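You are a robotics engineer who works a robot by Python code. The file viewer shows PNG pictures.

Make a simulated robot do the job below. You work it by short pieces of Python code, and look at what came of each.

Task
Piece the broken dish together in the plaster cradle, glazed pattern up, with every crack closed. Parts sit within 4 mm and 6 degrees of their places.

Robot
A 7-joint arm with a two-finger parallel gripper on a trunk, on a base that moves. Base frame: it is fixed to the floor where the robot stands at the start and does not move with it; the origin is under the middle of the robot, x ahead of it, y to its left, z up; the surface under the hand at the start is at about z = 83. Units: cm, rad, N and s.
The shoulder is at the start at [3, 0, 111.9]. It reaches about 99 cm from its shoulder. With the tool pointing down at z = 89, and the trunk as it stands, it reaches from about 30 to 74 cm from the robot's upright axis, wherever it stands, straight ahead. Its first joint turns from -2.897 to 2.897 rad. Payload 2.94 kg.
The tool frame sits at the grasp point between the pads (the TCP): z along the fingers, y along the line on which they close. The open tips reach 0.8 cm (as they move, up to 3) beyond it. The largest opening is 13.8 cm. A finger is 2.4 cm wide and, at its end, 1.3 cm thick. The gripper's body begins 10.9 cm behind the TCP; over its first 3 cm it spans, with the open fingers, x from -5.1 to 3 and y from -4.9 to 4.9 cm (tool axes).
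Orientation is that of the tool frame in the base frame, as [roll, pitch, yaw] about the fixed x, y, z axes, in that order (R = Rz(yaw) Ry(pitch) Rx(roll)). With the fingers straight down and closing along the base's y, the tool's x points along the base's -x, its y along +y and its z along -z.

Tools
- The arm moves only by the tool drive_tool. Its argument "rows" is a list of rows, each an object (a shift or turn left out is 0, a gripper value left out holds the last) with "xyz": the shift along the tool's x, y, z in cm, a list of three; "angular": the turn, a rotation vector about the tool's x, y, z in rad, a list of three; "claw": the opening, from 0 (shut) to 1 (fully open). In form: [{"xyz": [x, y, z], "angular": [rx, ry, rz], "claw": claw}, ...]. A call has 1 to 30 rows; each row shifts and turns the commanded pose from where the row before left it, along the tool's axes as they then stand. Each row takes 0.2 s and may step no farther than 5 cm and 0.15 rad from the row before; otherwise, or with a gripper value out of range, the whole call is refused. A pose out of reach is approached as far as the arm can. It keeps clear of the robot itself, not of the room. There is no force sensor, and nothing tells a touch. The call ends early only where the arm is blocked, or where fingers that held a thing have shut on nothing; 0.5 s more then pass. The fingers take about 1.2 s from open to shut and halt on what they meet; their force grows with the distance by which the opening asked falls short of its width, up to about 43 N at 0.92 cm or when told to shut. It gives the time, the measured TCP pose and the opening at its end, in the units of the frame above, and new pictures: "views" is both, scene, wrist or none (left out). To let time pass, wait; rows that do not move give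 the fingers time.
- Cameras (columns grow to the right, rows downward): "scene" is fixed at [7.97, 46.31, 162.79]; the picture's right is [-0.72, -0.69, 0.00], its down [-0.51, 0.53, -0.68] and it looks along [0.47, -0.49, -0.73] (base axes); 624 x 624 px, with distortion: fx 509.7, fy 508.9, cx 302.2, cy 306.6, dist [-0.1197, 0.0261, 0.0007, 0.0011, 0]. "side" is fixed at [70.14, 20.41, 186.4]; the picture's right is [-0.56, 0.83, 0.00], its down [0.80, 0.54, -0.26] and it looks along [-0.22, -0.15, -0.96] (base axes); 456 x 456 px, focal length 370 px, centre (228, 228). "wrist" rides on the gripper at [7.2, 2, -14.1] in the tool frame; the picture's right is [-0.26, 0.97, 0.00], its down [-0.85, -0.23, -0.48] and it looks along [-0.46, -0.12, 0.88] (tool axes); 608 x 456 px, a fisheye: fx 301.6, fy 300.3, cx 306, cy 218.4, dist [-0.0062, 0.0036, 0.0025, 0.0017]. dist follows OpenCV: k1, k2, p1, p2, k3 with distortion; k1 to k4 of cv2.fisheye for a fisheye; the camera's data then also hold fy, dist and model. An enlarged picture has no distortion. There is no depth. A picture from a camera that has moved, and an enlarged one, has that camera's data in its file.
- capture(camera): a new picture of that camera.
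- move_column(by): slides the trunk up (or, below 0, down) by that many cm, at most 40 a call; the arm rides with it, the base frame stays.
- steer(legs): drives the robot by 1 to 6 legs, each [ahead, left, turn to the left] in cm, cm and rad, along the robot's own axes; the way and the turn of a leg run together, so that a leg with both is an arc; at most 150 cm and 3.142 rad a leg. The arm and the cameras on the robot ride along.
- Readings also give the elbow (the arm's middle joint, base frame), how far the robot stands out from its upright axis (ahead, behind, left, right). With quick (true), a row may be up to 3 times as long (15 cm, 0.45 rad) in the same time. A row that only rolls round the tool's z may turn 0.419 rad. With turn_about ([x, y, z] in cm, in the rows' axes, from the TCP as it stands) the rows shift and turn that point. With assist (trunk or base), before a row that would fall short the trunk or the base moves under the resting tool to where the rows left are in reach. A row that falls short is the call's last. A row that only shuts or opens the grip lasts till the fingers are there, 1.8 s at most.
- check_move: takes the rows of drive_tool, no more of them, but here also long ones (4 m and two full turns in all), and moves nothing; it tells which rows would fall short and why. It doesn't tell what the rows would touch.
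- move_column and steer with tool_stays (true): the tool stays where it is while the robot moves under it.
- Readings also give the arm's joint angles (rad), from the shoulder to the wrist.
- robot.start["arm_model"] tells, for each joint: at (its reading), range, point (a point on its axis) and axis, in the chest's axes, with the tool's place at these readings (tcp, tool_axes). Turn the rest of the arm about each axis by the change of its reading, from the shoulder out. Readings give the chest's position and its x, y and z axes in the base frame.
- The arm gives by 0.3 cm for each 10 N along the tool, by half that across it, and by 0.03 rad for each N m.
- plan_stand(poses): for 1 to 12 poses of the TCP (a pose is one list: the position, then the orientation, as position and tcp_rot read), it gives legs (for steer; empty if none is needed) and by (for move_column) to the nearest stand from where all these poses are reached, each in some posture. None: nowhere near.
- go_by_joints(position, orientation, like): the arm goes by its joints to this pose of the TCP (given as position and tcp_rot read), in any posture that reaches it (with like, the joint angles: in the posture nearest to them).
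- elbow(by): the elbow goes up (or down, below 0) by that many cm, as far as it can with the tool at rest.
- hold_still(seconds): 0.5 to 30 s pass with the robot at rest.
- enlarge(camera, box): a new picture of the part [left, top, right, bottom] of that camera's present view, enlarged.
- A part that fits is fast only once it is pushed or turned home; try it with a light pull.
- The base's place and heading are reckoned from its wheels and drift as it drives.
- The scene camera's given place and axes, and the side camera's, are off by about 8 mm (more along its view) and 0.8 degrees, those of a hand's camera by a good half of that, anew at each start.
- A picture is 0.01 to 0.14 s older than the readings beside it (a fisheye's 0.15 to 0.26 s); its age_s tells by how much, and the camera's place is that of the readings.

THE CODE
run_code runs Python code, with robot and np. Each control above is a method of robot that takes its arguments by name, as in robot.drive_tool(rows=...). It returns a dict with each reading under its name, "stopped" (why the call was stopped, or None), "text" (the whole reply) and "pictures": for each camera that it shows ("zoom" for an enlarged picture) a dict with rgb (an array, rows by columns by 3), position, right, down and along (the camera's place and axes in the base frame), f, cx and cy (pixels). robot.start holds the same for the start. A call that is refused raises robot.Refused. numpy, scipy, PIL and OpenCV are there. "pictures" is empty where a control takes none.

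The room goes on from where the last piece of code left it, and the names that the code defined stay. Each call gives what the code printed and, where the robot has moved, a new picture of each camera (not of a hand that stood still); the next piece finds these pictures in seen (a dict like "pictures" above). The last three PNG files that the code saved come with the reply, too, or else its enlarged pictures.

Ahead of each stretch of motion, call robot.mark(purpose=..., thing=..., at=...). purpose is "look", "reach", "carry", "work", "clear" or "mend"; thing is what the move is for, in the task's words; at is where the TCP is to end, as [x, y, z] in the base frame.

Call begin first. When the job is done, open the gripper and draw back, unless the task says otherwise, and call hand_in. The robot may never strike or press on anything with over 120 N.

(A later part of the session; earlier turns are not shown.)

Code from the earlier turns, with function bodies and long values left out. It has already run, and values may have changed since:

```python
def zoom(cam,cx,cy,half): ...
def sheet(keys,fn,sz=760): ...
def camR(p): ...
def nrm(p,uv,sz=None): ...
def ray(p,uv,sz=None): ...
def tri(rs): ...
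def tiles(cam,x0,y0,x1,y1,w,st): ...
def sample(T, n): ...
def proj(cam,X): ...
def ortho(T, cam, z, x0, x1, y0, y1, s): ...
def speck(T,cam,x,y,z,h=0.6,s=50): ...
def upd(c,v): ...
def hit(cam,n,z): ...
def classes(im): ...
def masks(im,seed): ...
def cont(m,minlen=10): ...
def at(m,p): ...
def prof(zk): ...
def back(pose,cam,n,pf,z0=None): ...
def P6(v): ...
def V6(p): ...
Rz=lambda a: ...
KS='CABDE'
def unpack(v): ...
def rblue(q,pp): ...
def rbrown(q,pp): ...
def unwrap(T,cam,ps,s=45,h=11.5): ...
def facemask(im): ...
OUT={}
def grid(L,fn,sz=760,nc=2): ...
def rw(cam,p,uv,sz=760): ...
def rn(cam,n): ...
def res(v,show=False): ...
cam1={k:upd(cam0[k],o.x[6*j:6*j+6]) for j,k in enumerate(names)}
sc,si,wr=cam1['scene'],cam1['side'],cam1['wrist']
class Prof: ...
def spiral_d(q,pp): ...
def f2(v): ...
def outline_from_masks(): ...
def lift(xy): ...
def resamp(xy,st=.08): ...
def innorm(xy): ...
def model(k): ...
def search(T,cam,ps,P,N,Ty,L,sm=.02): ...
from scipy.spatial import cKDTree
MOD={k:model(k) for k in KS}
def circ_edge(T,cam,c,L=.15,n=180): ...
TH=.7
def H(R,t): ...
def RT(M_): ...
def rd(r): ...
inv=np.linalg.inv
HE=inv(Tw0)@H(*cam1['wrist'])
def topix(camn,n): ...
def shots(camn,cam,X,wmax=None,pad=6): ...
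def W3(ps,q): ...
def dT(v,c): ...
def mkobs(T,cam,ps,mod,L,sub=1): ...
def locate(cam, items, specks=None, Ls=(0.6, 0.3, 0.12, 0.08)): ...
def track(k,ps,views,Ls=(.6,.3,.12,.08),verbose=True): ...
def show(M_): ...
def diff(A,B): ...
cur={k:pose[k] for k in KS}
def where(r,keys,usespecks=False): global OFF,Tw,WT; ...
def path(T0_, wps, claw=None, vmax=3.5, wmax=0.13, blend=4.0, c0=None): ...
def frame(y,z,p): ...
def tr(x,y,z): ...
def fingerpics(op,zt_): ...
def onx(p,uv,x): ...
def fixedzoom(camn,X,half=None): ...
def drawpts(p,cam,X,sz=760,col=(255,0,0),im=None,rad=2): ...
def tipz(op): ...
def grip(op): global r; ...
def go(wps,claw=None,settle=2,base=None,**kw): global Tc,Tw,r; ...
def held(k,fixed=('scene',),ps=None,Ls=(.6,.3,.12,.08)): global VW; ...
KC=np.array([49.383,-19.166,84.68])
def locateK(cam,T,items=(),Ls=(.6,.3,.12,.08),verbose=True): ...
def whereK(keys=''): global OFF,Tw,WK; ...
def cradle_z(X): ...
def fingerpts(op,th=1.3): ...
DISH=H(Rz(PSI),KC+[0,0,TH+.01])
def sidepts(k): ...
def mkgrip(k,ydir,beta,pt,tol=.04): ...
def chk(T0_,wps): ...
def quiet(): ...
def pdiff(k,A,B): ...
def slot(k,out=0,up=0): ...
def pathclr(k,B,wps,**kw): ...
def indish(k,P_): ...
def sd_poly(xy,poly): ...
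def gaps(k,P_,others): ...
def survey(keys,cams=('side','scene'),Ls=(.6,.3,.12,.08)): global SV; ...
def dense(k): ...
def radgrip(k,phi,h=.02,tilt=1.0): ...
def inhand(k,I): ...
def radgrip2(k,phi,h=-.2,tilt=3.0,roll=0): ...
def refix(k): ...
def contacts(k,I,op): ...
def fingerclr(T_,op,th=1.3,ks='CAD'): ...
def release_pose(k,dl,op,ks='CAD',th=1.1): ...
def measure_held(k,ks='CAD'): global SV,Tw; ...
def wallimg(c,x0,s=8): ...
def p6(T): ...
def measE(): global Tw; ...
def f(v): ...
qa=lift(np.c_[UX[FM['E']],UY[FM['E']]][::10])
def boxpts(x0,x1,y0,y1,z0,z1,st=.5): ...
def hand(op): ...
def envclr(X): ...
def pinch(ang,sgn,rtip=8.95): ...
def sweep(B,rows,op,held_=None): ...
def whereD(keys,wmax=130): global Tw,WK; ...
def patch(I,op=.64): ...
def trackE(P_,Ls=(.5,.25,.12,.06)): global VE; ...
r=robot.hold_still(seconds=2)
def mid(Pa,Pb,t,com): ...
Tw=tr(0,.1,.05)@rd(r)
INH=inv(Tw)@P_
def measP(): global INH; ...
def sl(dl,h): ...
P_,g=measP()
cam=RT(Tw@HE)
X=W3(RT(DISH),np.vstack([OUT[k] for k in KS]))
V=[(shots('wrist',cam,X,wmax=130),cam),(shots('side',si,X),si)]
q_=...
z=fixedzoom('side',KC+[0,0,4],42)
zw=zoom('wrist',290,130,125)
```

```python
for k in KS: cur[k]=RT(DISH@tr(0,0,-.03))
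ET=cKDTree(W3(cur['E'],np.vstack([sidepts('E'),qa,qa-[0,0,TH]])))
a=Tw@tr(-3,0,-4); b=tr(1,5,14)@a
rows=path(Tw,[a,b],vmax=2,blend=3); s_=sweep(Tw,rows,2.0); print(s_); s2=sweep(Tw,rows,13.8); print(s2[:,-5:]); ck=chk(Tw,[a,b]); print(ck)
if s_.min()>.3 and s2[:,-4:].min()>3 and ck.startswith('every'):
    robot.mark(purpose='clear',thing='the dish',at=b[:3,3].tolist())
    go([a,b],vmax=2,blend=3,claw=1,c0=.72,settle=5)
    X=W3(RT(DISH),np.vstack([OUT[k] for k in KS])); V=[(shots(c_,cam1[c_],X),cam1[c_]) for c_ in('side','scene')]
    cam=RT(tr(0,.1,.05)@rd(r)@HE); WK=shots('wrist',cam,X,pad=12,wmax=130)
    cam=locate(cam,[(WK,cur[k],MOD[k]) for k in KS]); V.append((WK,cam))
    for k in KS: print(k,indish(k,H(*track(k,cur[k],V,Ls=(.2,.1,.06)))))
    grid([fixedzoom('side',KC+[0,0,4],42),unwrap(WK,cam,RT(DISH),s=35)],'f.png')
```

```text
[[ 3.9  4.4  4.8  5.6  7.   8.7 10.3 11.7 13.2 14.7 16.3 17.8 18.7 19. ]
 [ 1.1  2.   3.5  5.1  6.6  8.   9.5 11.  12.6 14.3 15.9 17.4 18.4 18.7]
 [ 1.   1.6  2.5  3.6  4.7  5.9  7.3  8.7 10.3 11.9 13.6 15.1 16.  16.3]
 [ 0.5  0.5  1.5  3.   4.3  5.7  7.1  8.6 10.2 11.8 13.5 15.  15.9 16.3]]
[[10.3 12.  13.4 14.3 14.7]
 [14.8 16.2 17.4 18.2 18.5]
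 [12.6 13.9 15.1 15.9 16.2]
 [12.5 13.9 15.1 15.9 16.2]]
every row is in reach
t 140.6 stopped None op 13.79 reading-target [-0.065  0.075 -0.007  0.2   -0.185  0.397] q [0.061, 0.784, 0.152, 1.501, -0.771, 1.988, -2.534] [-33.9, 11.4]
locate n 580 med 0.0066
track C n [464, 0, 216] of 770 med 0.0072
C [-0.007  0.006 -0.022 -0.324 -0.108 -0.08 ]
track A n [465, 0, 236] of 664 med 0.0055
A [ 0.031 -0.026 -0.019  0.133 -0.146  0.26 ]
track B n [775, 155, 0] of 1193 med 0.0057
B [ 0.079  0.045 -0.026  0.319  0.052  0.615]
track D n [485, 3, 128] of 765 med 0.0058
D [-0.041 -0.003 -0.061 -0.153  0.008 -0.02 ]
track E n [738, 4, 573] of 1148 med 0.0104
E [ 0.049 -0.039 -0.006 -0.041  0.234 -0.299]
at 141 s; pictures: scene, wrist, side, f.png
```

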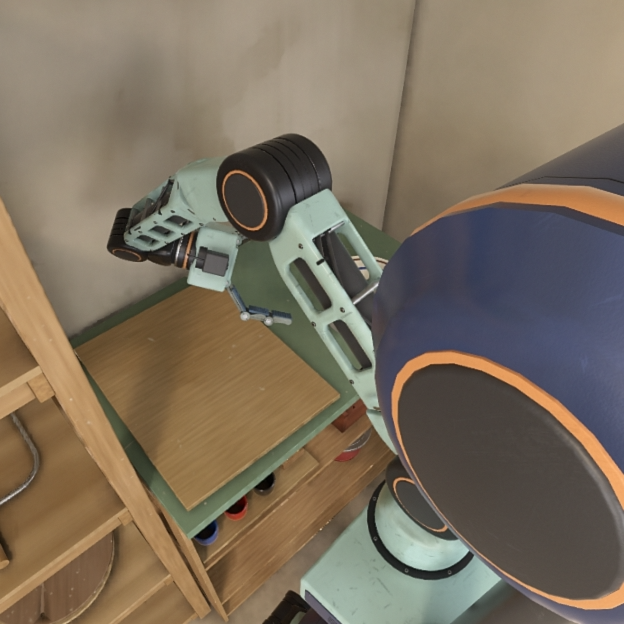

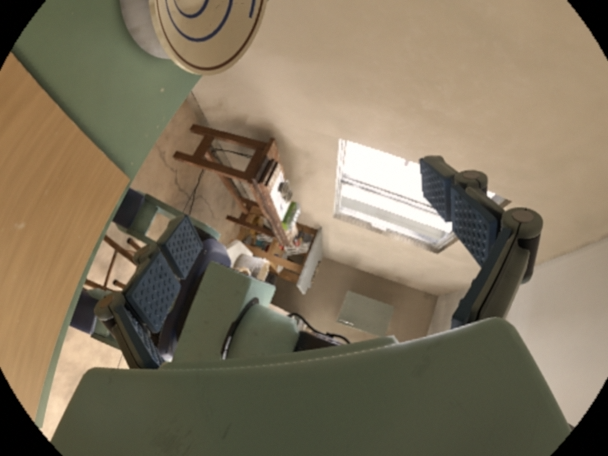

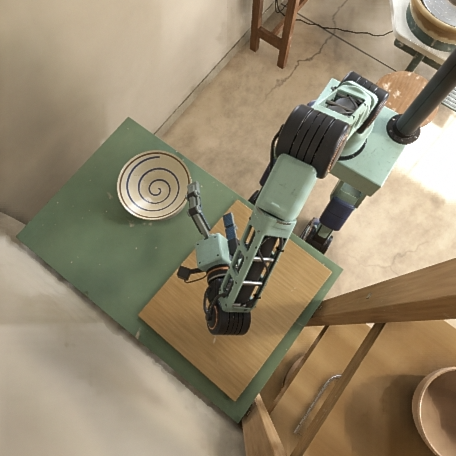

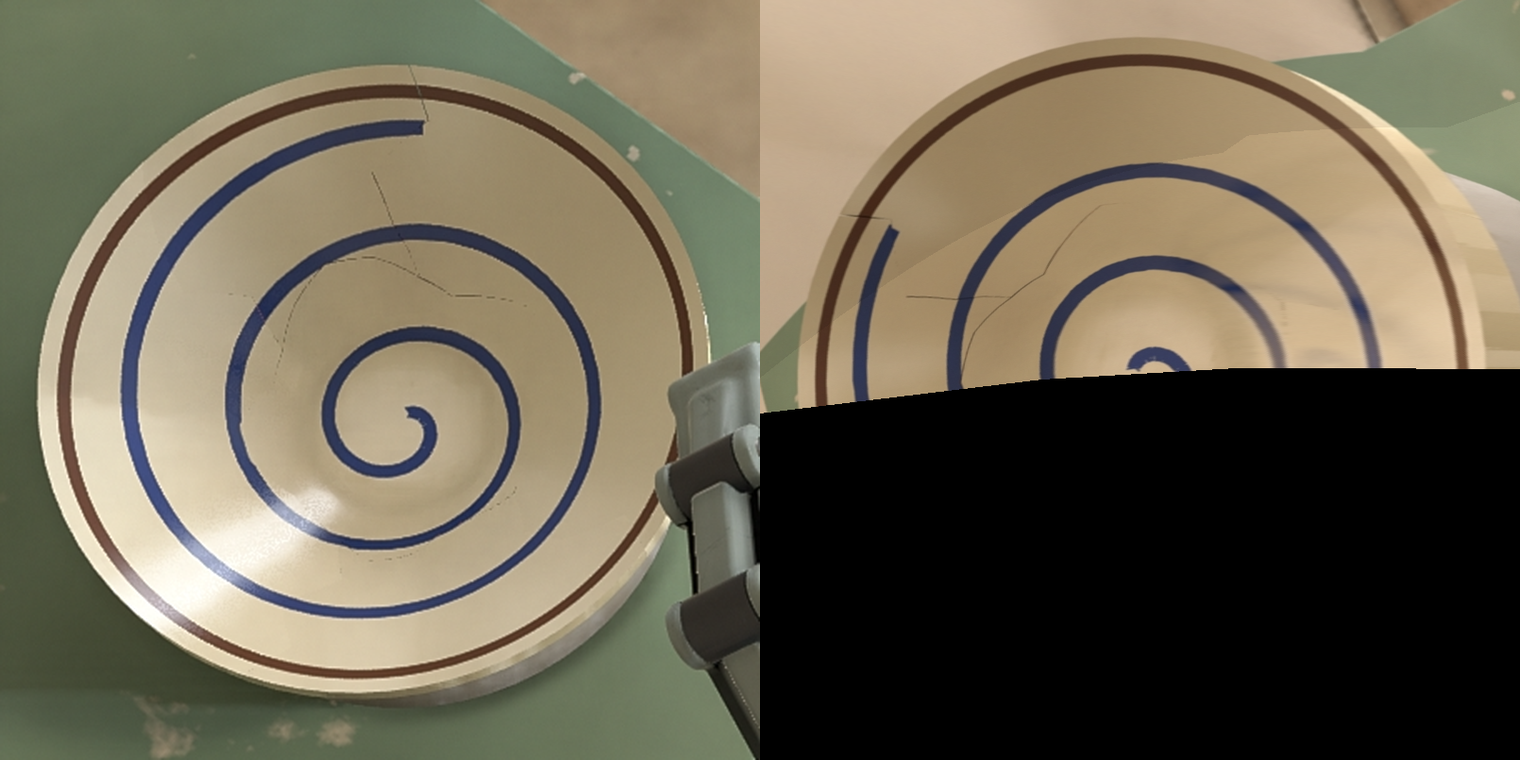

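Request:
hand_in()

```text
Handed in.
```

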